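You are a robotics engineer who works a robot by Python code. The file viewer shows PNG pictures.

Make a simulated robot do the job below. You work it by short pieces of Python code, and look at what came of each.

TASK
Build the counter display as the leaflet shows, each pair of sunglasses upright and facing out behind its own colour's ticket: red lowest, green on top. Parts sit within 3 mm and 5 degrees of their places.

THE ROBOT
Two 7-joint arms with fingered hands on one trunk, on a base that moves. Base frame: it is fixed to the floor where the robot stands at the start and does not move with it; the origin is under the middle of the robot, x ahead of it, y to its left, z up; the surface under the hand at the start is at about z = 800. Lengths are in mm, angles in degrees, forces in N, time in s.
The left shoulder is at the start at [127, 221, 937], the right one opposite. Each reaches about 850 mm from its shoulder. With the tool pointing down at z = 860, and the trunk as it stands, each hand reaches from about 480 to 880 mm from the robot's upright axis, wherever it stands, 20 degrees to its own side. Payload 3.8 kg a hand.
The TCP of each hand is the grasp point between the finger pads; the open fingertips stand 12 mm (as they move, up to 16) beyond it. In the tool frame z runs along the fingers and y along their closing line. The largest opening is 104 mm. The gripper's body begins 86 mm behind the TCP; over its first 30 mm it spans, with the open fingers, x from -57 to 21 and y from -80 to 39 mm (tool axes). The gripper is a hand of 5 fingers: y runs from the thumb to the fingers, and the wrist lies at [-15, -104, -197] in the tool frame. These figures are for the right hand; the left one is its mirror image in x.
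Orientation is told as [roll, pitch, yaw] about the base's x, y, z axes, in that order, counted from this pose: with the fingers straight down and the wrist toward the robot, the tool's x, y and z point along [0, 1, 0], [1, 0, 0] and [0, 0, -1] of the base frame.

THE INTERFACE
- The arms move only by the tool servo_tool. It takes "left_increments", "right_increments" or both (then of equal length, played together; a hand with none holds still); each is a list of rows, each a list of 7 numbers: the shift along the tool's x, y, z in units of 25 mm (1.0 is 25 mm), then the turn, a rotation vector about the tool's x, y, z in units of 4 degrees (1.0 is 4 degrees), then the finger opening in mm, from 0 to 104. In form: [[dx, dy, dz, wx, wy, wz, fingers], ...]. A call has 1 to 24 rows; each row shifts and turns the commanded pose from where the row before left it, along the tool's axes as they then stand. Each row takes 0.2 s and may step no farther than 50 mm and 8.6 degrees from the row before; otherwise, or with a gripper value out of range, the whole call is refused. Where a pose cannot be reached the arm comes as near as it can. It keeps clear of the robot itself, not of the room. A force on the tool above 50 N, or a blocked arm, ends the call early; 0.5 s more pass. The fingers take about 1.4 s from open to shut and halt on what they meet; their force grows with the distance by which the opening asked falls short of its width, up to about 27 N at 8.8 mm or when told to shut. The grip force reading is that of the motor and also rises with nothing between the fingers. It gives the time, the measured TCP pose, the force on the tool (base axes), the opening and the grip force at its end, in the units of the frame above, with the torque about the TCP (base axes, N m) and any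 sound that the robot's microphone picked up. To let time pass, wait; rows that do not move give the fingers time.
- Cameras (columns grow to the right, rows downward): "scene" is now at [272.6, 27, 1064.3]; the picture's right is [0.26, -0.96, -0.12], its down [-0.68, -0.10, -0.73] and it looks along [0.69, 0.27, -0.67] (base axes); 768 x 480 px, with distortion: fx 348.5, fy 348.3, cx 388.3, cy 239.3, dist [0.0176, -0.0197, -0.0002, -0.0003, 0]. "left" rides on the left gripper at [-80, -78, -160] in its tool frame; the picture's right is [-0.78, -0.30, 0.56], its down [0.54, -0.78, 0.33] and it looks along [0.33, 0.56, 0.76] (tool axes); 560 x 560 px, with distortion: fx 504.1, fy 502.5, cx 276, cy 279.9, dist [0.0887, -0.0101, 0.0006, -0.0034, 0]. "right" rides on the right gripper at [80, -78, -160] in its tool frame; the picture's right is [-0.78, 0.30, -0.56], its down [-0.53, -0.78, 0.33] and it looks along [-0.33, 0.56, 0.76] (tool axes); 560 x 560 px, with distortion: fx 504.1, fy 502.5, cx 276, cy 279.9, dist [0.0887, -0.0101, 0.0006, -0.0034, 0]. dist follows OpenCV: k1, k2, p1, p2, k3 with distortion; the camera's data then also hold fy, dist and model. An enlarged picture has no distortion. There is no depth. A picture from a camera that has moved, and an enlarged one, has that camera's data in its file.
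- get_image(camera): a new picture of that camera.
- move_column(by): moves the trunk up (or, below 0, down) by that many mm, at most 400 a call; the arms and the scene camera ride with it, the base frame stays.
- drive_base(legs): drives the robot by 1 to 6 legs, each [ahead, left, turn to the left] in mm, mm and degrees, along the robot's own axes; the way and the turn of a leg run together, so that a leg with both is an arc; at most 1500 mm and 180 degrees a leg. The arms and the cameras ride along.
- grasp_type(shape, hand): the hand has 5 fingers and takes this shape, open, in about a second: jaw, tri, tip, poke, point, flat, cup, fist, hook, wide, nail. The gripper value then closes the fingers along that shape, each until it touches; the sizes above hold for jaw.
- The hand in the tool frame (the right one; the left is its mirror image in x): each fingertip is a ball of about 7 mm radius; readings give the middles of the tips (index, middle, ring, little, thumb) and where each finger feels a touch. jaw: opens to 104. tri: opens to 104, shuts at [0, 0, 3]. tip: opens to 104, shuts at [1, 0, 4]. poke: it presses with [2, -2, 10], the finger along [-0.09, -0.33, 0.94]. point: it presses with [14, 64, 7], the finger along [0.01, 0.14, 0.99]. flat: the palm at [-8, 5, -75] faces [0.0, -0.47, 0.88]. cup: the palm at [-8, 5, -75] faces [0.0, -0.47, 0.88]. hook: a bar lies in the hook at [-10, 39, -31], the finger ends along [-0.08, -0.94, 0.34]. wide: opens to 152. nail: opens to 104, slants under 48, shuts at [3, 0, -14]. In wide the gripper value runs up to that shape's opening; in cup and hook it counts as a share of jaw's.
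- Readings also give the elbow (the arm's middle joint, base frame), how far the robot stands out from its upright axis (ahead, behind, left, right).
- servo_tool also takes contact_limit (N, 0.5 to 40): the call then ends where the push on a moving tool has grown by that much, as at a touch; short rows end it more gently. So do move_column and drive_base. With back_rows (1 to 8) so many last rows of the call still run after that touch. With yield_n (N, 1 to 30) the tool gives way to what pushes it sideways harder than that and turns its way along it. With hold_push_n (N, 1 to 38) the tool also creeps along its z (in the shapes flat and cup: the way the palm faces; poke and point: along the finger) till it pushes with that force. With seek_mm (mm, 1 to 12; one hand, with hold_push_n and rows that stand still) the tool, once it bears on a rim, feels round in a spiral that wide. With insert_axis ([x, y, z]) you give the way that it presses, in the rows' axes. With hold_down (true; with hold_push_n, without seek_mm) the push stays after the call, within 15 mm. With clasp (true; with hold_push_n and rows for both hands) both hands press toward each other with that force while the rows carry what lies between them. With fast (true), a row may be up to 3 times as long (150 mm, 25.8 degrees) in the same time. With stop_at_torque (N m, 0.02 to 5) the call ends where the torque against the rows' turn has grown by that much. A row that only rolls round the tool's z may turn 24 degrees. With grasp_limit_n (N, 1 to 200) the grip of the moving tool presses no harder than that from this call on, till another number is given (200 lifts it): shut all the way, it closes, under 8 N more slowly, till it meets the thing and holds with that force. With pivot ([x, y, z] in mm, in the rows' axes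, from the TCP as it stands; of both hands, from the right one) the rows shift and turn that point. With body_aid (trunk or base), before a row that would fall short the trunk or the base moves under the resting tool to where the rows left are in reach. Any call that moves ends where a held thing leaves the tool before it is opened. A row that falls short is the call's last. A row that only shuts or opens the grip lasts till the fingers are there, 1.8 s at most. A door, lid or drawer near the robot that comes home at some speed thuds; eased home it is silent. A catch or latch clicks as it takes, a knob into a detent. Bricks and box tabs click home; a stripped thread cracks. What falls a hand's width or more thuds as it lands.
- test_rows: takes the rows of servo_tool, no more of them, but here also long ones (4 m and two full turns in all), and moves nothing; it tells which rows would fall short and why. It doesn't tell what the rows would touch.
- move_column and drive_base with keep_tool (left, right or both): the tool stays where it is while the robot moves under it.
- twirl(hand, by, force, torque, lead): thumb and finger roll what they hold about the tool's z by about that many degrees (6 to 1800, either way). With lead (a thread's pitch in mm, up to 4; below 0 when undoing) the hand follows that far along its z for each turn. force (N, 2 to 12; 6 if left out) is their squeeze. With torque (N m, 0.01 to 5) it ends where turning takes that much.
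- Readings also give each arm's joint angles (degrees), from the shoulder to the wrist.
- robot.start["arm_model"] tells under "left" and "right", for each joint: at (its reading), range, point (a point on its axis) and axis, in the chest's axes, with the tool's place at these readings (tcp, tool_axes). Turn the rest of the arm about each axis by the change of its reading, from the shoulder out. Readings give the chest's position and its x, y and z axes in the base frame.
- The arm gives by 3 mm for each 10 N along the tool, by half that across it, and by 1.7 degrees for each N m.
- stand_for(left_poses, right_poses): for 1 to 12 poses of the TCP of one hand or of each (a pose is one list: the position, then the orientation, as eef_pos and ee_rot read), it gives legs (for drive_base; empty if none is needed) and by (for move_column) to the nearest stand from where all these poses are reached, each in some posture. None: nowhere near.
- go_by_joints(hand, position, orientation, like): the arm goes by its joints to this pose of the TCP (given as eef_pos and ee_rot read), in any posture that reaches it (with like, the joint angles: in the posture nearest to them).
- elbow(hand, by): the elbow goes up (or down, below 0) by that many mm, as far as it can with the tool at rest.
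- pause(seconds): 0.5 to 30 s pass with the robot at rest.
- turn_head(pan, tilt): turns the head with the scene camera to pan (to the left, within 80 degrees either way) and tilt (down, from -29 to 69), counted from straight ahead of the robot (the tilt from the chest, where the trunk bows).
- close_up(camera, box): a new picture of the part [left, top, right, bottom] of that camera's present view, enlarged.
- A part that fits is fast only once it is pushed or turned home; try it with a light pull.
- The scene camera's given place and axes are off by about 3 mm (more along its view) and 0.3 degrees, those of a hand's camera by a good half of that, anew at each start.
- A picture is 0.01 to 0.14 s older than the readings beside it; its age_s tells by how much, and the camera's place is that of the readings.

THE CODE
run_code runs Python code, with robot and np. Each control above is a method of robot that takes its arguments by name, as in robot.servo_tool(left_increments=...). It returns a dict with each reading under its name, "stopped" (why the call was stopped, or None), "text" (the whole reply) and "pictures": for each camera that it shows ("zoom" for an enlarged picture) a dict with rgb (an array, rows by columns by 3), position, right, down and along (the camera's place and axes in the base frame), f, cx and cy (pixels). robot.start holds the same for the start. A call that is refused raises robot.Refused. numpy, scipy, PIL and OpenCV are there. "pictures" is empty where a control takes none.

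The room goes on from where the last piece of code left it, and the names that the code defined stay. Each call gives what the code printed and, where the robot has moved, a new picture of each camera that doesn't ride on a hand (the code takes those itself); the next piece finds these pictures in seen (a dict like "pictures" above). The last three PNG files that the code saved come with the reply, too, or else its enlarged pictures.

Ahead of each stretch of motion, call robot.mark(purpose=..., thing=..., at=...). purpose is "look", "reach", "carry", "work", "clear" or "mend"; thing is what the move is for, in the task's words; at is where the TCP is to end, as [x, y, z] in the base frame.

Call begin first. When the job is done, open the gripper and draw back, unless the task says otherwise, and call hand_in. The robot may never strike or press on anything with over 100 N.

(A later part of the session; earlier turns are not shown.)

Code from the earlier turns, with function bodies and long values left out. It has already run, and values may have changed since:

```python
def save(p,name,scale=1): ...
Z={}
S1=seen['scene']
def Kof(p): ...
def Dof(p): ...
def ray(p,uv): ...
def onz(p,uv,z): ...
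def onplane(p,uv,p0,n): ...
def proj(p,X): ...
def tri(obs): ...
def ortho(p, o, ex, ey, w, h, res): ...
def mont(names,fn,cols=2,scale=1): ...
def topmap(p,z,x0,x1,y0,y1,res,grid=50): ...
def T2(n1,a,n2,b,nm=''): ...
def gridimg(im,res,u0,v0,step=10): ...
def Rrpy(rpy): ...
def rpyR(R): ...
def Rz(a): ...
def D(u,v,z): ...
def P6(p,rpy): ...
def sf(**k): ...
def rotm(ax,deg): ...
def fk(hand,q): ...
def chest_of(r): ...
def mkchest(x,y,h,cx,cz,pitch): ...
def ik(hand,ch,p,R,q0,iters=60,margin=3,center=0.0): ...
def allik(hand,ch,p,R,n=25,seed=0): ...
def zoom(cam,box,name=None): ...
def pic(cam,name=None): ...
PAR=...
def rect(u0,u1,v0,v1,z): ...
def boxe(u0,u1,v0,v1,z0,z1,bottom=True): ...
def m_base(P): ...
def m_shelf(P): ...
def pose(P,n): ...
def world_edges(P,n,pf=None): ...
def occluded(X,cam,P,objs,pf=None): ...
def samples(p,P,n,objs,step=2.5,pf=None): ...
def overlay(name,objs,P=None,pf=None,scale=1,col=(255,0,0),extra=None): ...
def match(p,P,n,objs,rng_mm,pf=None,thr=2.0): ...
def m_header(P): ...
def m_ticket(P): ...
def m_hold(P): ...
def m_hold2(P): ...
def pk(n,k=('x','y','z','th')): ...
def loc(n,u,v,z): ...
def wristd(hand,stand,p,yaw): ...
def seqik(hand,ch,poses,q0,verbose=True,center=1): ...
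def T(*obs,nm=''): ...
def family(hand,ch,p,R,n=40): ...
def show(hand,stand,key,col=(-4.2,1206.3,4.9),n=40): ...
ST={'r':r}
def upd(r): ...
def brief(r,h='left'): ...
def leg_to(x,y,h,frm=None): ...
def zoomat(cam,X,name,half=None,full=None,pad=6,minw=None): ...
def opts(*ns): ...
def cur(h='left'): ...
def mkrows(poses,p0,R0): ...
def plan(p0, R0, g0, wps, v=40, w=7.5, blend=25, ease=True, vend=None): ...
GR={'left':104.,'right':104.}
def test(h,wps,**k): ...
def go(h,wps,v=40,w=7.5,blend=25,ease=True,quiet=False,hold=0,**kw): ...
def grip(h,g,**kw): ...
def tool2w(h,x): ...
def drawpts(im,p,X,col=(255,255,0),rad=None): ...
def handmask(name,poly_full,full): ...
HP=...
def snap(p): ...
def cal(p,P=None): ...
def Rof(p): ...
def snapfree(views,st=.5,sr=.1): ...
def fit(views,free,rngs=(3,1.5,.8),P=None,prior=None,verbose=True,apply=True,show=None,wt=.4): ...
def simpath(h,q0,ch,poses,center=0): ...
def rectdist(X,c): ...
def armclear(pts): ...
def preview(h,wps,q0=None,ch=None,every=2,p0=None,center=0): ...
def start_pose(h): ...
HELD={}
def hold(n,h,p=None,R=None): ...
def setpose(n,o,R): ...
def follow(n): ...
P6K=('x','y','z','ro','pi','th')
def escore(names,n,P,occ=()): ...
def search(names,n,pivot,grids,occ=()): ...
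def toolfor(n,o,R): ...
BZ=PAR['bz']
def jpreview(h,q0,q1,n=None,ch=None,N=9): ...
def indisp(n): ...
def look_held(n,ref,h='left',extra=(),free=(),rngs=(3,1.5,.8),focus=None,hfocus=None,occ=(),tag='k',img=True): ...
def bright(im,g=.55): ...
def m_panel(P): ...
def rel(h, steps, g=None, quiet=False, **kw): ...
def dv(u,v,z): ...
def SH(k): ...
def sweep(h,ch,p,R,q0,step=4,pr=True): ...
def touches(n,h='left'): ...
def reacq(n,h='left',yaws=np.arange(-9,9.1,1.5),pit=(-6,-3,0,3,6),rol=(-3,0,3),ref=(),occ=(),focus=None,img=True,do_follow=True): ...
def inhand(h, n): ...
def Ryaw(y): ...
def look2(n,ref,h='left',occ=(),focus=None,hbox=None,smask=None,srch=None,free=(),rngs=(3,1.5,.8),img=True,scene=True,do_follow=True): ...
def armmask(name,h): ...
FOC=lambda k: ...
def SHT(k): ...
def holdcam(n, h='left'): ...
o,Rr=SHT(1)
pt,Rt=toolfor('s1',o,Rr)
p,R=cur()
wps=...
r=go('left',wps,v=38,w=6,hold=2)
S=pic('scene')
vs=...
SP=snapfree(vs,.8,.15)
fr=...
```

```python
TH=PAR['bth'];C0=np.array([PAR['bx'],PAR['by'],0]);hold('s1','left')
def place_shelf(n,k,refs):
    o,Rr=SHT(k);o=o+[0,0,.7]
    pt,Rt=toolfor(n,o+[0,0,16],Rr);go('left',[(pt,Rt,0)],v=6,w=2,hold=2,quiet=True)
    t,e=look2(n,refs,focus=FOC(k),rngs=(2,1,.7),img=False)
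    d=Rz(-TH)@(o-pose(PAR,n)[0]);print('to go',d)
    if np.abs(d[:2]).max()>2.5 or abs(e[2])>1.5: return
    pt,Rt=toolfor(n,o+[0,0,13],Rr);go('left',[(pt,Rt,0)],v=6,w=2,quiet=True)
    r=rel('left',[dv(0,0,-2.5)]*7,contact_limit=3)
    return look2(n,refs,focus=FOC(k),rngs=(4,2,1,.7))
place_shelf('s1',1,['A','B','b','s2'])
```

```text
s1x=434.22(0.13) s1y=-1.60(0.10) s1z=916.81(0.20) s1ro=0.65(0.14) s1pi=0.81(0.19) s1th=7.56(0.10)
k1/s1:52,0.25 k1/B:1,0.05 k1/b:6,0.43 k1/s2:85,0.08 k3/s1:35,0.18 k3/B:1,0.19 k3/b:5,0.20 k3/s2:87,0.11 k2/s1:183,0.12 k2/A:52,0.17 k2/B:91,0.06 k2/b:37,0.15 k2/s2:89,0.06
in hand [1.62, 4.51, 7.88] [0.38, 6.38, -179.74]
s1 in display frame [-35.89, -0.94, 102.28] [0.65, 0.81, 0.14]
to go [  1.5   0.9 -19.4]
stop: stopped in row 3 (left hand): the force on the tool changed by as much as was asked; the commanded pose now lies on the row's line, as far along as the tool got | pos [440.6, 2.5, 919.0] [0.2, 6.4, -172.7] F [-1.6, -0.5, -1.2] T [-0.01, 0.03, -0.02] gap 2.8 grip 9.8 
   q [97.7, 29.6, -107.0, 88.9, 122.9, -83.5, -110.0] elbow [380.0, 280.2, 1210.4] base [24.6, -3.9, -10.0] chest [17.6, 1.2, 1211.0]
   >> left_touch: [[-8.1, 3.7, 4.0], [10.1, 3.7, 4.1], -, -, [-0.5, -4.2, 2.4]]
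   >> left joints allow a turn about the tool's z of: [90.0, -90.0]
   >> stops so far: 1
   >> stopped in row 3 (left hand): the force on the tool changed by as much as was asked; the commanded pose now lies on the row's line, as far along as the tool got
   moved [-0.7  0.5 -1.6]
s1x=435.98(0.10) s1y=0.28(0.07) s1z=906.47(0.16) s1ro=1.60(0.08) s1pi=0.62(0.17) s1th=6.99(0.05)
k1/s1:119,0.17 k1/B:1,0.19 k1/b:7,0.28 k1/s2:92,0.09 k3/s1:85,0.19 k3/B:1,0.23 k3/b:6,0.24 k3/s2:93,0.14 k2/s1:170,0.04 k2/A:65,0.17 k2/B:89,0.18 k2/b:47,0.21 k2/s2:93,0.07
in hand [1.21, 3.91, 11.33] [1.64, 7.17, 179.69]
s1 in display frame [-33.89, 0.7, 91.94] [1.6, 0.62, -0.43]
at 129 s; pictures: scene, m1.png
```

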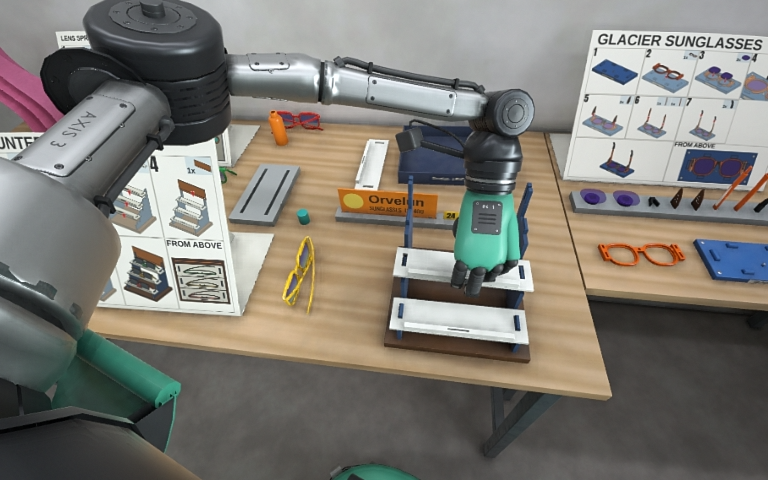

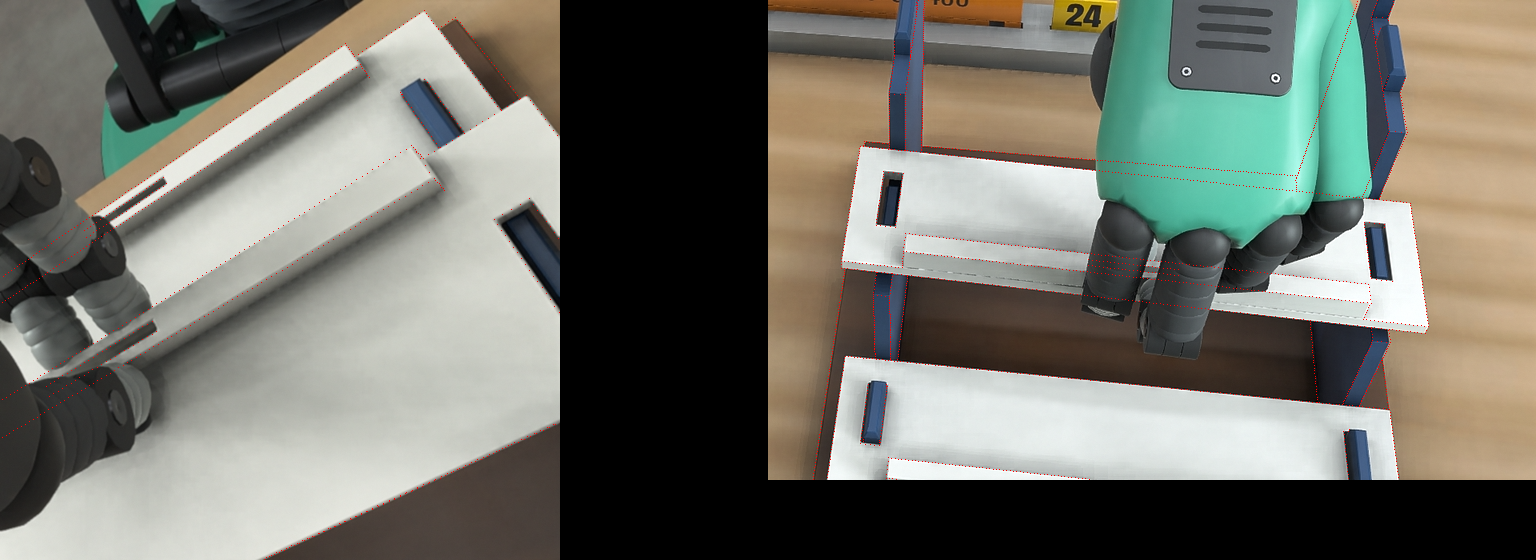

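```python
r=rel('left',[dv(-1.3,-.5,0),dv(0,0,-1)]+[dv(0,0,-2)]*7,contact_limit=4.5)
t,e=look2('s1',['A','B','b','s2'],focus=FOC(1),srch=[(-3,-1.5,0,1.5),(-2,0,2),(-1,0,1)],rngs=(4,2,1,.7))
```

```text
stop: stopped in row 9 (left hand): the force on the tool changed by as much as was asked; the commanded pose now lies on the row's line, as far along as the tool got | pos [440.1, 1.7, 908.5] [0.2, 6.4, -172.7] F [-0.7, -0.8, 1.4] T [-0.02, 0.02, 0.0] gap 2.8 grip 10.4 
   q [96.6, 29.5, -107.1, 88.7, 122.0, -82.9, -110.2] elbow [378.9, 281.7, 1205.7] base [24.6, -4.0, -10.0] chest [17.7, 1.1, 1210.9]
   >> left_touch: [[-7.5, 4.3, 3.8], [9.3, 4.5, 3.8], -, -, [-0.3, -5.2, 3.9]]
   >> left joints allow a turn about the tool's z of: [90.0, -90.0]
   >> stops so far: 1
   >> stopped in row 9 (left hand): the force on the tool changed by as much as was asked; the commanded pose now lies on the row's line, as far along as the tool got
   moved [ -0.6  -0.7 -10.5]
[(np.float32(6.007662), (-1.5, -2, 0)), (np.float32(6.5406303), (-1.5, -2, -1)), (np.float32(6.717721), (0, -2, -1))]
s1x=435.50(0.10) s1y=0.04(0.07) s1z=897.57(0.16) s1ro=0.16(0.08) s1pi=0.04(0.18) s1th=7.38(0.05)
k1/s1:114,0.13 k1/A:1,0.36 k1/B:1,0.09 k1/b:8,0.14 k1/s2:91,0.08 k3/s1:81,0.19 k3/B:1,0.20 k3/b:9,0.08 k3/s2:90,0.13 k2/s1:162,0.05 k2/A:73,0.18 k2/B:100,0.05 k2/b:44,0.08 k2/s2:92,0.06
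in hand [1.71, 3.66, 11.18] [0.37, 6.59, 179.97]
s1 in display frame [-34.4, 0.53, 83.04] [0.16, 0.04, -0.04]
at 131 s; pictures: scene, m1.png
```

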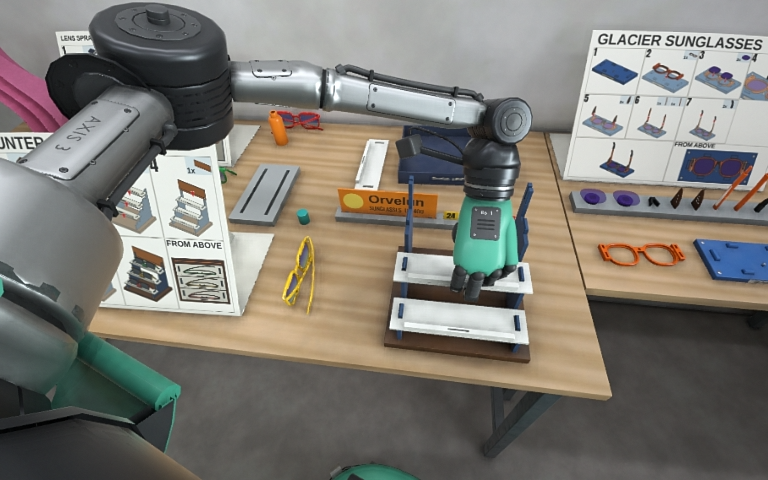

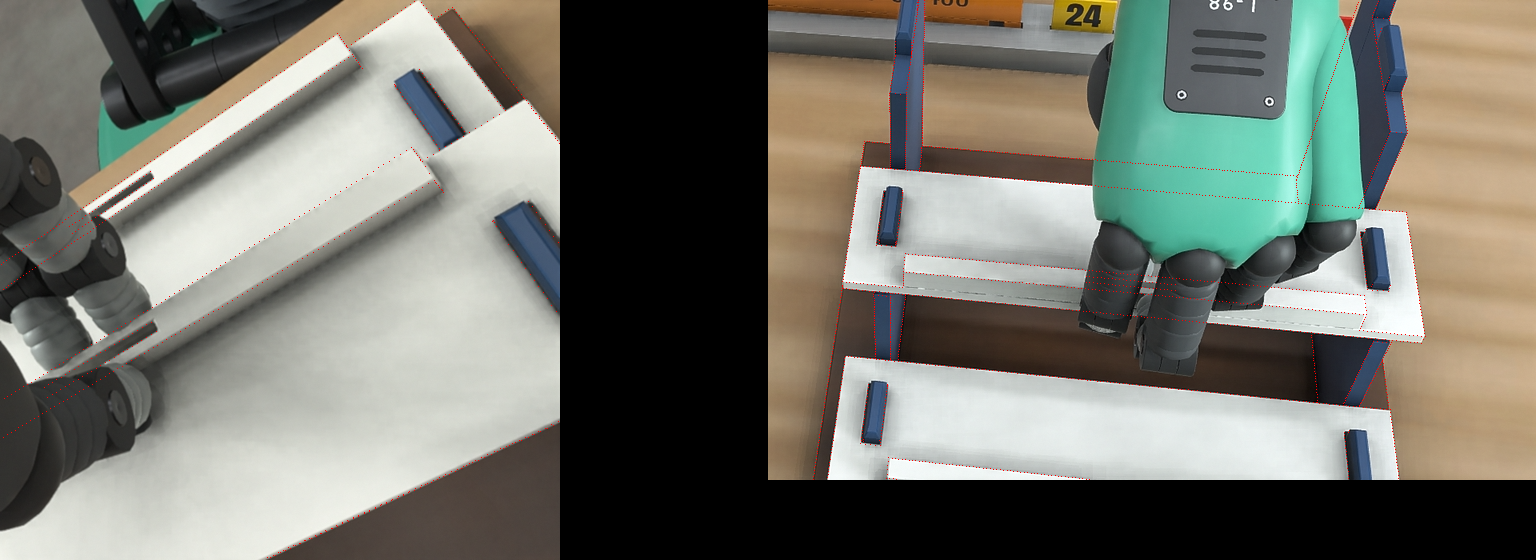

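```python
p,R=cur();robot.mark(purpose='clear',thing='second shelf',at=[float(x) for x in p+[0,0,120]])
r=grip('left',18)
print('left leg',onz(cal(S1),(322,472),0),'bin',onz(cal(S1),(205,415),330))
P2=(150,230,-35);ch2=mkchest(*P2,-4.2,1209,4.9)
R3=Rrpy((0,-11,PAR['s3th']));g3=loc('s3',4,0,12.5)
print('s3');x=sweep('left',ch2,g3,R3,[80,75,-100,80,140,-55,-80])
print('top');x=sweep('left',ch2,SH(2)+dv(3,0,12),Rrpy((0,-10,TH)),[115,0,-125,120,75,-85,155])
for nm,pp,yy in[('hdr',loc('H',0,0,-12),7.4),('hdr place',D(86,0,1030),7.4),('red ticket',loc('tr',0,0,-4),7.4),('low ticket',SH(0)+dv(4,0,26),7.4),('top ticket',SH(2)+dv(4,0,26),7.4)]:
    show('right',P2,(nm,pp,Rrpy((0,0,yy))),n=25)
```

```text
stop: None | pos [440.3, 1.9, 908.0] [0.2, 6.4, -172.7] F [0.4, -0.1, -0.7] T [0.0, -0.01, -0.02] gap 19.5 grip 0.0 
   q [96.5, 29.5, -107.1, 88.7, 122.0, -82.9, -110.2] elbow [382.2, 283.6, 1209.6] base [24.6, -4.0, -10.0] chest [17.9, 1.2, 1211.0]
   >> left joints allow a turn about the tool's z of: [90.0, -90.0]
   >> stops so far: 1
   tips [[-9.1, 15.9, 3.8], [9.3, 15.9, 3.7], [24.6, -5.8, -59.1], [37.1, -7.9, -64.6], [-0.8, -16.8, 3.1]]
left leg [ 226.6 1276.1    0. ] bin [ -28.2 1570.9  330. ]
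s3
    [  82.   71. -112.   70.  161.  -40.  -95.] elb [ 554.  543. 1167.] [112. 133. 178. 133.]
    [ 48.  71. -66.  70. 137. -45. -83.] elb [ 534.  556. 1125.] [ 77.  91. 159.  91.]
    [ 23.  60. -23.  70. 110. -56. -73.] elb [ 509.  549. 1064.] [ 22.  43. 142.  43.]
    [ 20.  35.  13.  70.  75. -78. -72.] elb [479. 483. 987.] [  7.  40. 139.  40.]
    [ 33.  12.  43.  70.  38. -98. -85.] elb [478. 370. 969.] [  9.  32. 131.  32.]
    [  54.   -1.   74.   70.   -1. -104. -106.] elb [ 506.  281. 1021.] [ 76.  98. 145.  97.]
    [  78.   -0.  107.   70.  -39.  -97. -127.] elb [ 548.  253. 1113.] [114. 141. 168. 136.]
    [ 100.   14.  139.   70.  -76.  -77. -139.] elb [ 585.  302. 1206.] [147. 180. 196. 172.]
    [ 102.   16.  143.   70.  -80.  -74. -140.] elb [ 589.  314. 1216.] [151. 184. 199. 175.]
top
    [ 147.  -20. -137.  112.  103.  -62.  148.] elb [ 385.  189. 1404.] [232. 389. 380. 368.]
    [ 142.  -15. -134.  112.   98.  -69.  150.] elb [ 419.  195. 1393.] [232. 373. 369. 357.]
    [ 136.  -10. -131.  112.   92.  -76.  150.] elb [ 451.  202. 1378.] [232. 355. 356. 342.]
    [ 130.   -5. -128.  112.   87.  -83.  150.] elb [ 480.  210. 1358.] [231. 334. 340. 325.]
    [ 124.   -1. -124.  112.   81.  -89.  149.] elb [ 505.  218. 1334.] [225. 311. 322. 305.]
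    [ 116.    4. -118.  112.   74.  -98.  148.] elb [ 532.  228. 1298.] [210. 278. 298. 276.]
    [ 109.    7. -113.  112.   69. -104.  145.] elb [ 547.  235. 1268.] [195. 251. 281. 251.]
    [ 103.   10. -108.  112.   63. -110.  143.] elb [ 557.  243. 1237.] [179. 226. 264. 226.]
    [ 101.   11. -107.  112.   61. -111.  142.] elb [ 559.  245. 1227.] [173. 217. 259. 217.]
right (150, 230, -35) hdr 8
     [ 112.  -18. -131.   81.   70.  -30.   80.] [ 333.  -32. 1263.]
     [ 112.  -18. -131.   81. -110.   30. -100.] [ 333.  -32. 1263.]
     [ 63.  -3. -81.  81.  33. -66.  42.] [ 283.  -76. 1055.]
     [  50.   -7.  -68.   81. -159.   71. -149.] [ 261.  -40. 1009.]
right (150, 230, -35) hdr place 8
     [ 150.    5. -142.  110.  -65.   14. -139.] [ 203.  -85. 1428.]
     [ 146.    9. -138.  110.  104.  -19.   47.] [ 201. -110. 1415.]
     [ 80.  28. -71. 110.  60. -76.  37.] [ 206. -214. 1142.]
     [  69.   23.  -60.  110. -127.   84. -149.] [ 211. -194. 1096.]
     [  35.  -18.  -24.  110.    6. -108.  -10.] [241.  21. 978.]
right (150, 230, -35) red ticket 10
     [ 104.    1. -141.   65.  -64.   14. -166.] [ 300. -127. 1226.]
     [ 101.    4. -136.   65.  106.  -17.   19.] [ 294. -138. 1215.]
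     [  72.   14.  -84.   65. -118.   44. -167.] [ 247. -161. 1093.]
     [ 67.  13. -75.  65.  56. -49.  10.] [ 242. -153. 1072.]
     [ 39. -18. -10.  65.   7. -69. -27.] [253.   4. 990.]
right (150, 230, -35) low ticket 0
right (150, 230, -35) top ticket 7
     [ 143.   15. -142.  124. -120.   19.  -94.] [ 191. -140. 1399.]
     [ 143.   15. -142.  124.   60.  -19.   86.] [ 191. -140. 1399.]
     [ 73.  39. -75. 124.  53. -71.  41.] [ 148. -236. 1118.]
     [  50.   30.  -53.  124. -137.   85. -152.] [ 145. -188. 1029.]
     [  15.  -18.  -22.  124.    0. -106.  -21.] [173.  67. 938.]
at 133 s; pictures: scene
```

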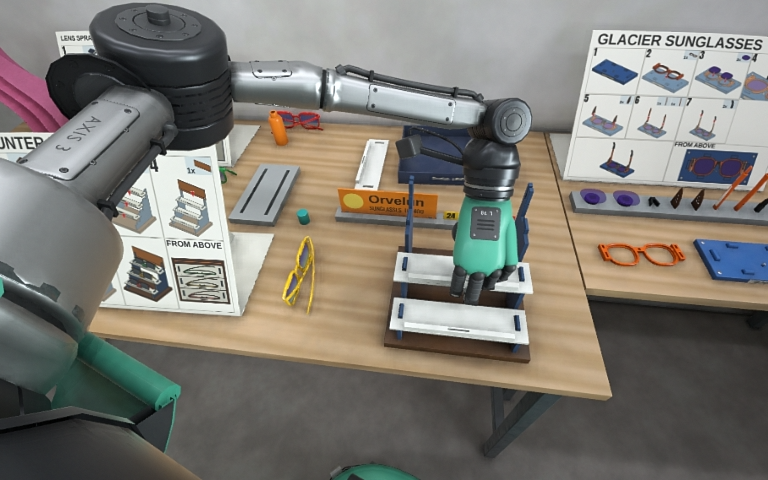

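```python
R3=Rrpy((0,-10,PAR['s3th']))
p,R=cur();wps=[(p+dv(-8,0,110),R,20),(np.array([480,100,1055]),Rrpy((0,0,-115)),20),(np.array([590,315,1040]),Rrpy((0,-10,-57.6)),20)]
q=preview('left',wps,every=4)
r=go('left',wps,v=45,w=8)
robot.mark(purpose='reach',thing='third shelf',at=[float(x) for x in g3])
assert r['left_elbow'][2]>1180
r=upd(robot.drive_base(legs=[leg_to(*P2)]));brief(r);stand=r['robot x, y, heading']
```

```text
[437.   2. 948.] [ 100.   31. -105.   91.  124.  -86. -108.] e0 elb [ 378.  288. 1225.] [217. 215. 230. 217.]
[ 445.   28. 1028.] [ 107.   39. -102.   94.  132.  -87.  -96.] e0 elb [ 360.  331. 1254.] [237. 229. 233. 233.]
[ 469.   77. 1046.] [ 110.   54. -103.   98.  133.  -79.  -79.] e0 elb [ 322.  393. 1253.] [252. 214. 213. 220.]
[ 509.  156. 1051.] [ 112.   69. -105.   99.  132.  -72.  -67.] e0 elb [ 266.  448. 1239.] [275. 215. 187. 189.]
[ 563.  262. 1044.] [ 111.   81. -106.   92.  129.  -63.  -60.] e0 elb [ 217.  479. 1221.] [300. 219. 159. 159.]
[ 590.  315. 1040.] [ 111.   84. -107.   87.  129.  -58.  -55.] e0 elb [ 203.  485. 1216.] [308. 221. 150. 150.]
stop: None | pos [592.4, 314.5, 1041.1] [-0.2, -9.8, -57.8] F [-0.4, 0.1, 0.1] T [0.0, -0.02, -0.02] gap 19.9 grip 0.1 
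   q [103.6, 83.8, -98.6, 86.9, 127.8, -59.1, -55.1] elbow [207.8, 484.1, 1213.4] base [24.6, -4.0, -10.0] chest [17.2, 1.9, 1212.3]
   >> left joints allow a turn about the tool's z of: [120.0, -210.0]
   >> stops so far: 1
   off [ 2.4 -0.5  1.1]
stop: stopped in leg 1: the robot was blocked (the scanner: something stands in the base's way); the commanded pose is now the measured one | pos [756.0, 294.6, 1040.4] [0.0, -10.0, -77.7] F [0.8, 0.2, 0.0] T [0.01, 0.01, -0.01] gap 19.9 grip 0.1 
   q [103.6, 83.9, -98.6, 87.0, 127.7, -59.1, -55.1] elbow [450.7, 583.7, 1212.1] base [118.1, 191.5, -29.9] chest [109.9, 195.1, 1212.2]
   >> stops so far: 2
   >> stopped in leg 1: the robot was blocked (the scanner: something stands in the base's way); the commanded pose is now the measured one
at 143 s; pictures: scene
```

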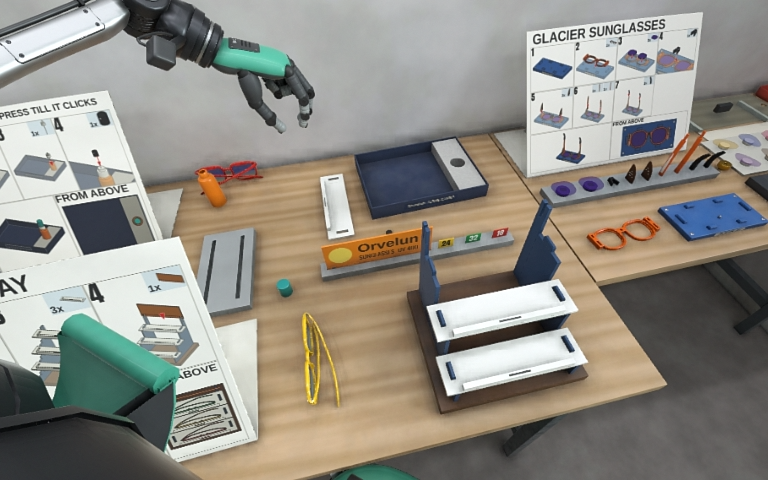

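```python
ch=chest_of(ST['r'])
for pit in(-10,-7):
    R3=Rrpy((0,pit,PAR['s3th']));x=sweep('left',ch,g3,R3,[80,75,-100,60,140,-55,-80],pr=False)
    x.sort(key=lambda a:a[1][2])
    for a in x[:16:3]+x[-16::5]: print('   ',np.round(a[1]),'elb',np.round(a[2][3]),armclear(a[2]))
R3=Rrpy((0,-10,PAR['s3th']))
q=preview('left',[(g3+[0,0,100],R3,0),(g3,R3,0)],every=2)
print('top');x=sweep('left',ch,SH(2)+dv(3,0,12),Rrpy((0,-10,TH)),[115,0,-125,120,75,-85,155])
```

```text
[  76.   57. -105.   47.  160.  -53.  -97.] elb [ 518.  479. 1144.] [ 85.  87. 141.  87.]
    [ 71.  57. -94.  47. 152. -54. -94.] elb [ 513.  483. 1133.] [ 74.  76. 135.  76.]
    [ 66.  57. -85.  47. 145. -55. -92.] elb [ 509.  485. 1125.] [ 66.  67. 131.  67.]
    [ 62.  57. -76.  47. 139. -57. -90.] elb [ 506.  486. 1116.] [ 57.  58. 128.  58.]
    [ 58.  56. -67.  47. 132. -58. -88.] elb [ 502.  487. 1107.] [ 48.  48. 124.  48.]
    [ 54.  55. -58.  47. 126. -60. -86.] elb [ 498.  486. 1097.] [ 38.  38. 121.  38.]
    [  77.    9.  107.   47.  -44.  -90. -121.] elb [ 524.  296. 1116.] [ 95.  98. 139.  96.]
    [  83.   11.  120.   47.  -57.  -85. -124.] elb [ 532.  302. 1139.] [105. 109. 146. 106.]
    [  88.   15.  132.   47.  -71.  -80. -126.] elb [ 539.  315. 1159.] [114. 119. 152. 115.]
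    [  93.   19.  144.   47.  -84.  -75. -128.] elb [ 544.  332. 1176.] [122. 127. 158. 122.]
    [  81.   56. -112.   48.  161.  -51.  -95.] elb [ 521.  475. 1154.] [ 95.  97. 146.  97.]
    [  77.   57. -103.   48.  154.  -52.  -93.] elb [ 518.  479. 1146.] [ 87.  89. 142.  89.]
    [ 71.  57. -92.  48. 145. -54. -89.] elb [ 513.  483. 1134.] [ 75.  77. 136.  77.]
    [ 66.  57. -83.  48. 139. -55. -87.] elb [ 510.  485. 1125.] [ 66.  68. 132.  68.]
    [ 62.  57. -74.  48. 133. -57. -85.] elb [ 506.  485. 1116.] [ 57.  58. 128.  58.]
    [ 58.  56. -65.  48. 126. -58. -84.] elb [ 503.  485. 1107.] [ 47.  48. 125.  48.]
    [  78.    7.  106.   48.  -46.  -88. -120.] elb [ 522.  288. 1120.] [102. 106. 143. 102.]
    [  84.   10.  119.   48.  -60.  -84. -123.] elb [ 531.  294. 1143.] [112. 117. 150. 112.]
    [  89.   13.  131.   48.  -73.  -79. -125.] elb [ 538.  307. 1164.] [121. 126. 157. 121.]
    [  94.   18.  143.   48.  -86.  -73. -127.] elb [ 543.  324. 1181.] [128. 134. 162. 129.]
[ 770.  291. 1004.] [ 100.   80. -101.   81.  132.  -57.  -62.] e0 elb [ 464.  572. 1211.] [145. 144. 169. 144.]
[799. 282. 932.] [  90.   70. -102.   66.  143.  -55.  -78.] e0 elb [ 496.  532. 1193.] [128. 129. 163. 129.]
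[806. 280. 855.] [  79.   62. -100.   54.  151.  -53.  -90.] e0 elb [ 511.  500. 1160.] [ 99. 100. 146. 100.]
[806. 280. 815.] [ 73.  57. -99.  47. 155. -54. -95.] e0 elb [ 515.  482. 1138.] [ 79.  81. 138.  81.]
top
    [ 149.  -20. -141.  115.   99.  -56.  147.] elb [ 346.  177. 1413.] [280. 406. 390. 381.]
    [ 144.  -15. -138.  115.   93.  -62.  148.] elb [ 380.  188. 1405.] [280. 389. 380. 370.]
    [ 138.   -9. -135.  115.   88.  -69.  148.] elb [ 412.  200. 1392.] [279. 369. 366. 355.]
    [ 133.   -4. -132.  115.   83.  -76.  148.] elb [ 442.  212. 1373.] [273. 347. 349. 337.]
    [ 127.    1. -128.  115.   78.  -83.  147.] elb [ 468.  224. 1351.] [263. 322. 329. 316.]
    [ 119.    7. -122.  115.   72.  -92.  144.] elb [ 496.  239. 1316.] [243. 285. 301. 283.]
    [ 113.   10. -117.  115.   66.  -98.  142.] elb [ 512.  250. 1287.] [224. 255. 281. 255.]
    [ 106.   13. -112.  115.   61. -103.  139.] elb [ 523.  259. 1256.] [203. 225. 261. 225.]
    [ 100.   16. -107.  115.   56. -108.  136.] elb [ 530.  267. 1226.] [181. 196. 244. 196.]
    [  95.   17. -104.  115.   52. -112.  133.] elb [ 532.  272. 1205.] [165. 178. 233. 178.]
at 143 s; pictures: none, as the robot has not moved
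```

```python
R3=Rrpy((0,-9.5,PAR['s3th']));g3=loc('s3',4.5,0,12.5)
r=go('left',[(g3+[-3,0,110],R3,20),(g3+[0,0,20],R3,20)],v=40,hold=1)
print(armclear(fk('left',r['left_joint angles'])[2]@ch[1].T+ch[0]))
F=pic('left','k1');handmask('k1',HP,F);zoom('left',[200,200,560,560],'k3');handmask('k3',HP,F);S=pic('scene');zoomat('scene',opts('s3','H'),'k2',full=S);armmask('k2','left')
vs=[('k1',['s3','H'],['q']),('k3',['s3'],[]),('k2',['s3','H'],['q'])];SP=snapfree(vs,.8,.15)
fit(vs,list(SP),prior=SP,show=lambda k:True);inhand('left','s3')
mont([overlay('k3',['s3']),overlay('k2',['s3','H'])],'m1.png')
```

```text
stop: None | pos [804.9, 280.1, 833.0] [-0.3, -9.6, -82.4] F [0.5, 0.2, 0.3] T [0.03, 0.02, 0.03] gap 19.9 grip 0.2 
   q [69.7, 59.7, -88.4, 50.9, 145.1, -54.5, -89.2] elbow [510.7, 491.5, 1138.8] base [118.1, 191.6, -29.9] chest [110.1, 195.4, 1214.0]
   >> left joints allow a turn about the tool's z of: [20.0, -30.0]
   >> stops so far: 2
   off [-0.8  0.6 -2.5]
[ 77.  78. 135.  78.]
n71tx=1.44(0.44) n71ty=0.68(0.39) n71tz=0.74(0.36) n71rx=-0.14(0.10) n71ry=0.06(0.11) n71rz=-0.05(0.06) n70tx=0.73(0.45) n70ty=-0.28(0.43) n70tz=-0.27(0.38) n70rx=0.00(0.04) n70ry=-0.00(0.04) n70rz=-0.03(0.04)
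k1/s3:131,0.07 k3/s3:123,0.08 k2/s3:168,0.04 k2/H:93,0.04
in hand [2.22, -10.81, 29.62] [0.14, 9.05, -0.28]
at 145 s; pictures: scene, m1.png
```

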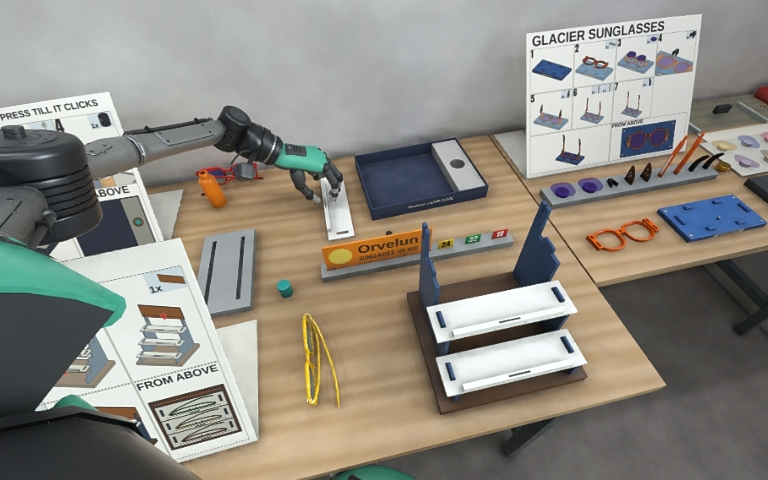

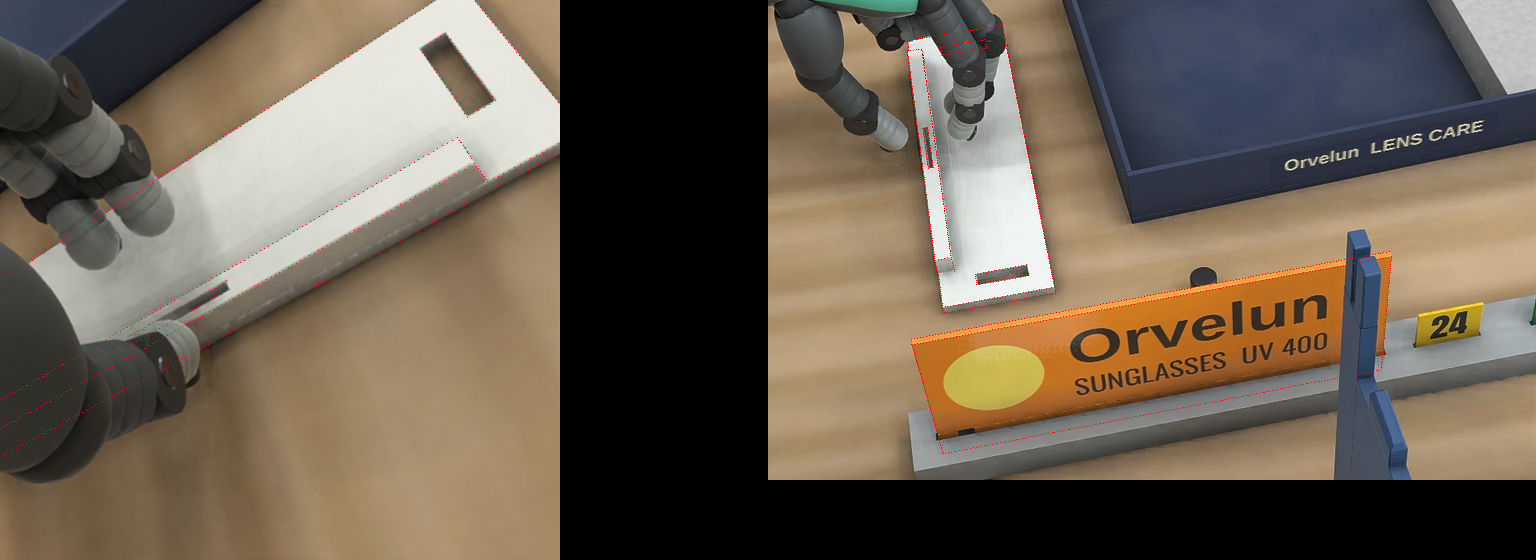

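```python
r=upd(robot.elbow(hand='left',by=18));print(r['left_elbow'],r['left_joint angles'])
r=rel('left',[dv(0,.8,-6),dv(0,.6,-5),dv(0,0,-4)]+[dv(0,0,-1.5)]*7,g=[16,14]+[12.5]*8,contact_limit=3);print(r['left_fingertips'])
print(armclear(fk('left',r['left_joint angles'])[2]@ch[1].T+ch[0]))
assert r['stopped'] and r['left_eef_pos'][2]<819
r=upd(robot.servo_tool(left_increments=[[0,0,0,0,0,0,11]]*2+[[0,0,0,0,0,0,0]]*3,hold_push_n=4,grasp_limit_n=10));GR['left']=0;brief(r);print(r['left_fingertips'])
hold('s3','left')
robot.mark(purpose='carry',thing='third shelf',at=[float(x) for x in SH(2)+dv(4,0,12)])
r=rel('left',[dv(0,0,4),dv(0,0,8),dv(0,0,8),dv(0,0,8),dv(0,0,4),dv(0,0,0)]);print(r['left_fingertips'])
t,e=look2('s3',['H'],occ=['q'],focus=opts('s3','H'),srch=[(-3,0,3),(-4,-2,0,2,4),np.arange(-6,6.1,1.5)]);touches('s3')
```

```text
[514.4, 493.4, 1151.5] [77.4, 60.0, -101.5, 51.9, 153.8, -52.7, -92.1]
stop: stopped in row 9 (left hand): the force on the tool changed by as much as was asked; the commanded pose now lies on the row's line, as far along as the tool got | pos [805.4, 281.5, 815.2] [-0.2, -9.6, -82.5] F [-1.0, -0.5, 0.6] T [0.01, 0.02, 0.02] gap 13.0 grip 0.0 
   q [67.6, 57.8, -87.3, 47.7, 146.0, -54.8, -91.6] elbow [509.2, 489.1, 1128.8] base [118.1, 191.5, -29.9] chest [110.2, 194.9, 1211.3]
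   >> left joints allow a turn about the tool's z of: [20.0, -40.0]
   >> stops so far: 2
   >> stopped in row 9 (left hand): the force on the tool changed by as much as was asked; the commanded pose now lies on the row's line, as far along as the tool got
   moved [  0.7   1.2 -18.1]
[[-9.1, 14.7, 4.0], [9.0, 12.4, 3.6], [24.6, -7.5, -55.0], [36.2, -7.2, -61.3], [0.3, -14.1, 3.1]]
[ 69.  70. 132.  70.]
stop: None | pos [805.6, 281.0, 815.1] [-0.1, -9.7, -82.4] F [-0.4, -1.7, 5.6] T [-0.06, 0.01, 0.06] gap 5.6 grip 10.7 
   q [67.4, 57.6, -86.9, 47.3, 146.1, -54.9, -91.8] elbow [510.2, 484.9, 1127.7] base [118.1, 191.6, -29.9] chest [110.7, 194.9, 1211.3]
   >> left_touch: [[-8.3, 4.9, 6.8], [9.3, 1.8, 2.2], -, -, [-0.1, -6.4, 3.0]]
   >> left joints allow a turn about the tool's z of: [10.0, -40.0]
   >> stops so far: 2
[[-9.4, 7.2, 5.1], [9.0, 7.2, 3.1], [25.0, -5.9, -62.8], [36.5, -7.0, -67.6], [-0.3, -11.9, 2.8]]
stop: None | pos [805.8, 281.8, 845.9] [-0.2, -9.4, -82.5] F [-0.4, 0.6, -1.0] T [-0.01, -0.02, 0.0] gap 5.0 grip 9.6 
   q [68.6, 61.4, -83.6, 53.5, 140.5, -55.4, -86.0] elbow [504.9, 504.5, 1141.4] base [118.1, 191.5, -29.9] chest [110.6, 194.1, 1210.6]
   >> left_touch: [[-9.6, 1.5, 4.1], [10.1, 1.9, 1.8], -, -, [-0.1, -6.1, 3.7]]
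   >> left joints allow a turn about the tool's z of: [20.0, -30.0]
   >> stops so far: 2
   moved [ 0.3  0.8 30.8]
[[-9.3, 6.4, 4.8], [10.2, 7.5, 2.9], [24.9, -3.8, -66.2], [37.5, -5.7, -71.0], [-0.3, -11.9, 2.8]]
[(np.float32(4.4713793), (0, 0, np.float64(-1.5))), (np.float32(4.5338135), (-3, 2, np.float64(-3.0))), (np.float32(4.9167185), (0, 2, np.float64(-1.5)))]
s3x=803.92(0.53) s3y=284.94(0.20) s3z=833.60(0.55) s3ro=-1.25(0.17) s3pi=0.58(0.17) s3th=-84.81(0.06)
k1/s3:122,0.07 k3/s3:112,0.06 k2/s3:172,0.05 k2/H:95,0.03
in hand [0.64, -8.4, 10.43] [-1.44, 9.76, -2.36]
s3 in display frame [367.72, 235.48, 19.07] [-1.25, 0.58, -92.23]
tips in part [[10.7 -7.6  8.6]
 [10.6 11.8 11. ]
 [-8.   0.7  7.5]]
touch in part [[5.7, -8.1, 8.4], [5.0, 11.5, 11.1], [-2.2, 1.1, 7.7]]
at 152 s; pictures: scene, m1.png
```

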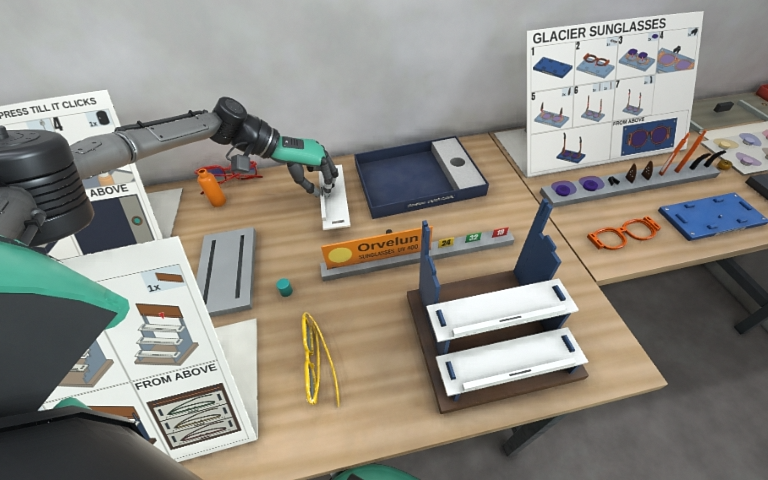

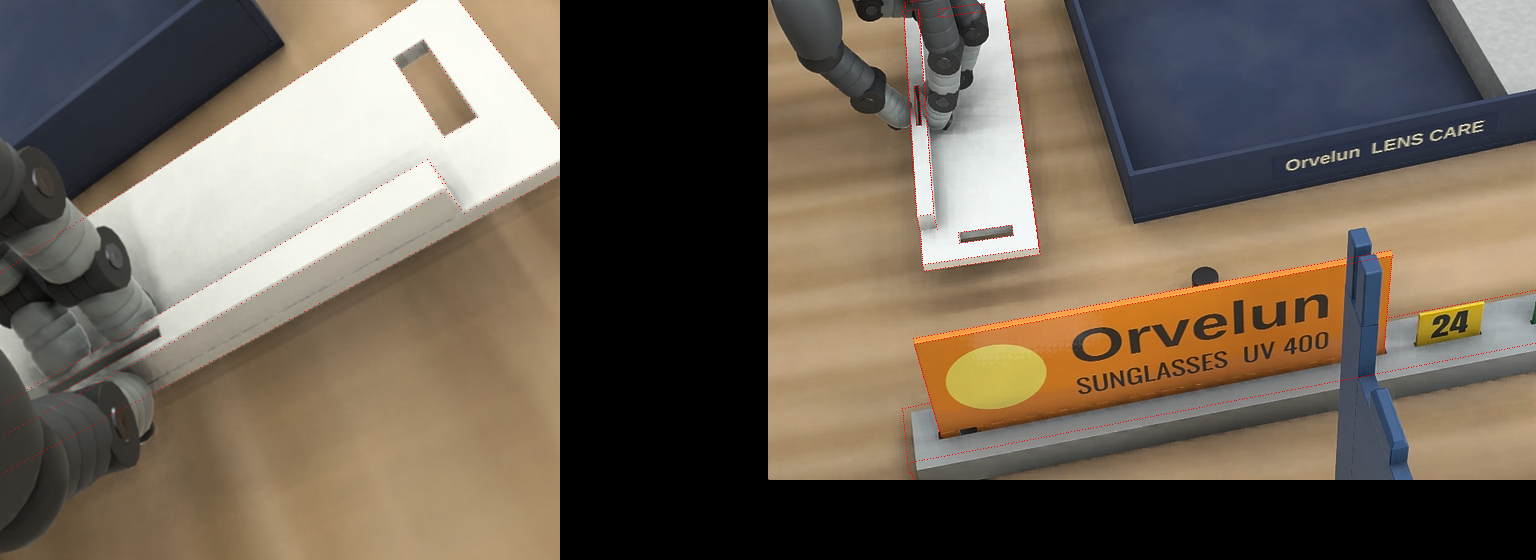

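```python
holdcam('s3');o,Rr=SHT(2);pt,Rt=toolfor('s3',o,Rr);p,R=cur();e=rpyR(R);print(pt,rpyR(Rt))
wps=[(p+[-15,-15,130],R,0),(np.array([700,150,1045]),Ryaw(-65),0),(np.array([600,20,1050]),Ryaw(-25),0),(pt+dv(5,0,90),Rt,0),(pt+dv(-9,0,70),Rt,0),(pt+dv(-7,0,26),Rt,0)]
q=preview('left',wps,every=3);t=test('left',wps)
if 'every row is in reach' in t['text']:
    r=go('left',wps,v=38,w=6,hold=2,blend=18)
    t,e=look2('s3',['A','B','b','s1','s2'],focus=FOC(2),srch=[(-3,-1.5,0,1.5,3),(-3,0,3),np.arange(-4,4.1,1)])
```

```text
[497.6   7.  956.4] [  1.  -10.    9.5]
[801. 277. 882.] [ 73.  66. -84.  61. 137. -55. -80.] e0 elb [ 501.  517. 1155.] [ 93.  94. 141.  94.]
[779. 252. 984.] [ 84.  74. -84.  78. 127. -56. -60.] e0 elb [ 485.  547. 1190.] [125. 126. 162. 126.]
[ 716.  171. 1033.] [ 92.  77. -87. 104. 101. -46. -16.] e0 elb [ 475.  560. 1205.] [139. 140. 162. 140.]
[ 660.   98. 1047.] [ 96.  69. -89. 120.  64. -54.  40.] e0 elb [ 499.  529. 1212.] [146. 149. 161. 149.]
[ 606.   29. 1050.] [ 98.  48. -90. 122.  48. -81.  79.] e0 elb [ 541.  431. 1219.] [151. 161. 173. 158.]
[ 547.   13. 1048.] [  98.   31.  -90.  120.   49. -107.  106.] e0 elb [ 547.  342. 1221.] [156. 167. 213. 167.]
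[ 492.    6. 1020.] [ 105.   16. -100.  115.   64. -114.  133.] e0 elb [ 528.  269. 1255.] [198. 220. 271. 220.]
[491.   6. 982.] [ 102.   15. -104.  114.   60. -112.  135.] e0 elb [ 528.  263. 1237.] [190. 208. 259. 208.]
test: every row is in reach
left fingertips at the last pose, as now bent (base frame): [[498.0, -2.0, 977.0], [495.0, 17.0, 979.0], [470.0, 27.0, 1045.0], [465.0, 38.0, 1050.0], [479.0, 4.0, 975.0]]
stop: None | pos [491.2, 6.4, 981.7] [0.8, -10.4, 9.7] F [0.0, -0.3, -0.8] T [0.03, -0.03, 0.01] gap 5.6 grip 10.5 
   q [110.2, 11.9, -111.1, 114.4, 67.0, -104.9, 139.6] elbow [519.1, 255.5, 1275.5] base [118.1, 191.6, -29.9] chest [110.2, 194.9, 1211.1]
   >> left_touch: [[-9.2, 1.0, 4.1], [9.2, 2.5, 1.6], -, -, [0.1, -7.1, 3.0]]
   >> left joints allow a turn about the tool's z of: [290.0, -40.0]
   >> stops so far: 2
   off [ 0.6  0.3 -0.7]
[(np.float32(7.455508), (-3, 0, np.float64(-4.0))), (np.float32(7.4634924), (-1.5, 0, np.float64(-3.0))), (np.float32(8.021614), (-3, 0, np.float64(-3.0)))]
s3x=483.79(0.17) s3y=3.57(0.06) s3z=968.06(0.27) s3ro=2.92(0.12) s3pi=-2.01(0.14) s3th=9.03(0.08)
k1/s3:124,0.05 k1/A:55,0.19 k1/B:19,0.32 k1/b:29,0.06 k1/s1:81,0.12 k3/s3:110,0.08 k3/A:25,0.09 k3/B:6,0.29 k3/b:29,0.10 k3/s1:29,0.04 k2/s3:127,0.12 k2/A:5,0.05 k2/B:104,0.18 k2/b:41,0.05 k2/s1:63,0.15
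in hand [0.23, -8.56, 10.51] [2.03, 8.12, -0.77]
s3 in display frame [13.94, -2.21, 153.53] [2.92, -2.01, 1.61]
at 159 s; pictures: scene, m1.png
```

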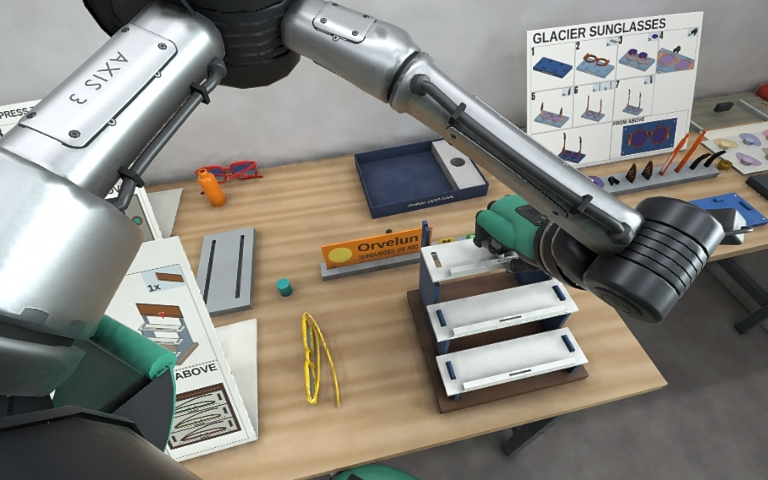

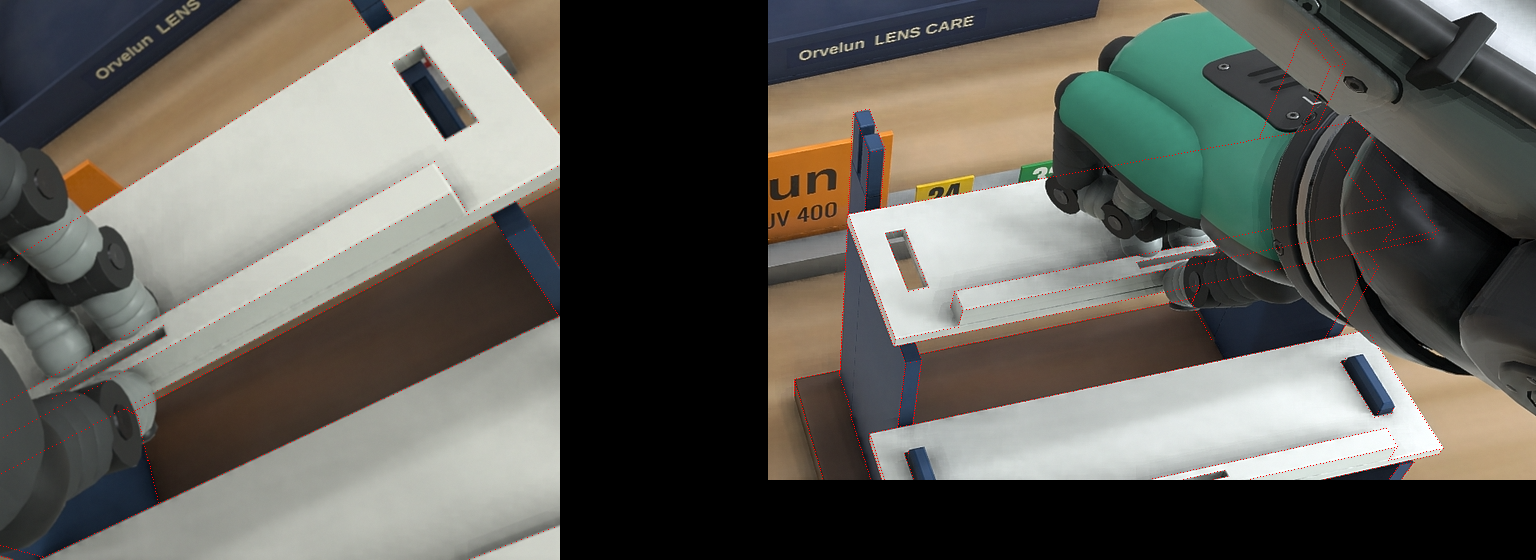

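```python
o,Rr=SHT(2);o=o+[0,0,.7];print(Rz(-TH)@(o-C0)-[0,0,BZ])
pt,Rt=toolfor('s3',o+dv(-1.5,0,17),Rr);go('left',[(pt,Rt,0)],v=5,w=2,hold=2,quiet=True)
t,e=look2('s3',['A','B','b','s1','s2'],focus=FOC(2),rngs=(4,2,1,.7),free=['Aro','Bro']);indisp('A');indisp('B')
```

```text
[ 21.6  -0.  130.9]
s3x=489.12(0.17) s3y=5.50(0.13) s3z=961.19(0.28) s3ro=-0.18(0.12) s3pi=-0.01(0.14) s3th=8.39(0.08) Aro=0.21(0.06) Bro=-0.14(0.06)
k1/s3:127,0.06 k1/A:77,0.34 k1/B:23,0.15 k1/b:14,0.29 k1/s1:63,0.13 k3/s3:109,0.08 k3/A:39,0.15 k3/b:15,0.34 k3/s1:27,0.09 k2/s3:120,0.10 k2/B:105,0.17 k2/b:39,0.04 k2/s1:50,0.09
in hand [-0.22, -8.62, 10.46] [1.58, 7.91, 0.28]
s3 in display frame [19.47, -0.98, 146.65] [-0.18, -0.01, 0.98]
A in display frame [2.96, -87.51, -0.0] [0.21, 0.0, 0.38]
B in display frame [2.97, 87.99, -0.0] [-0.14, 0.0, -0.12]
at 160 s; pictures: scene, m1.png
```

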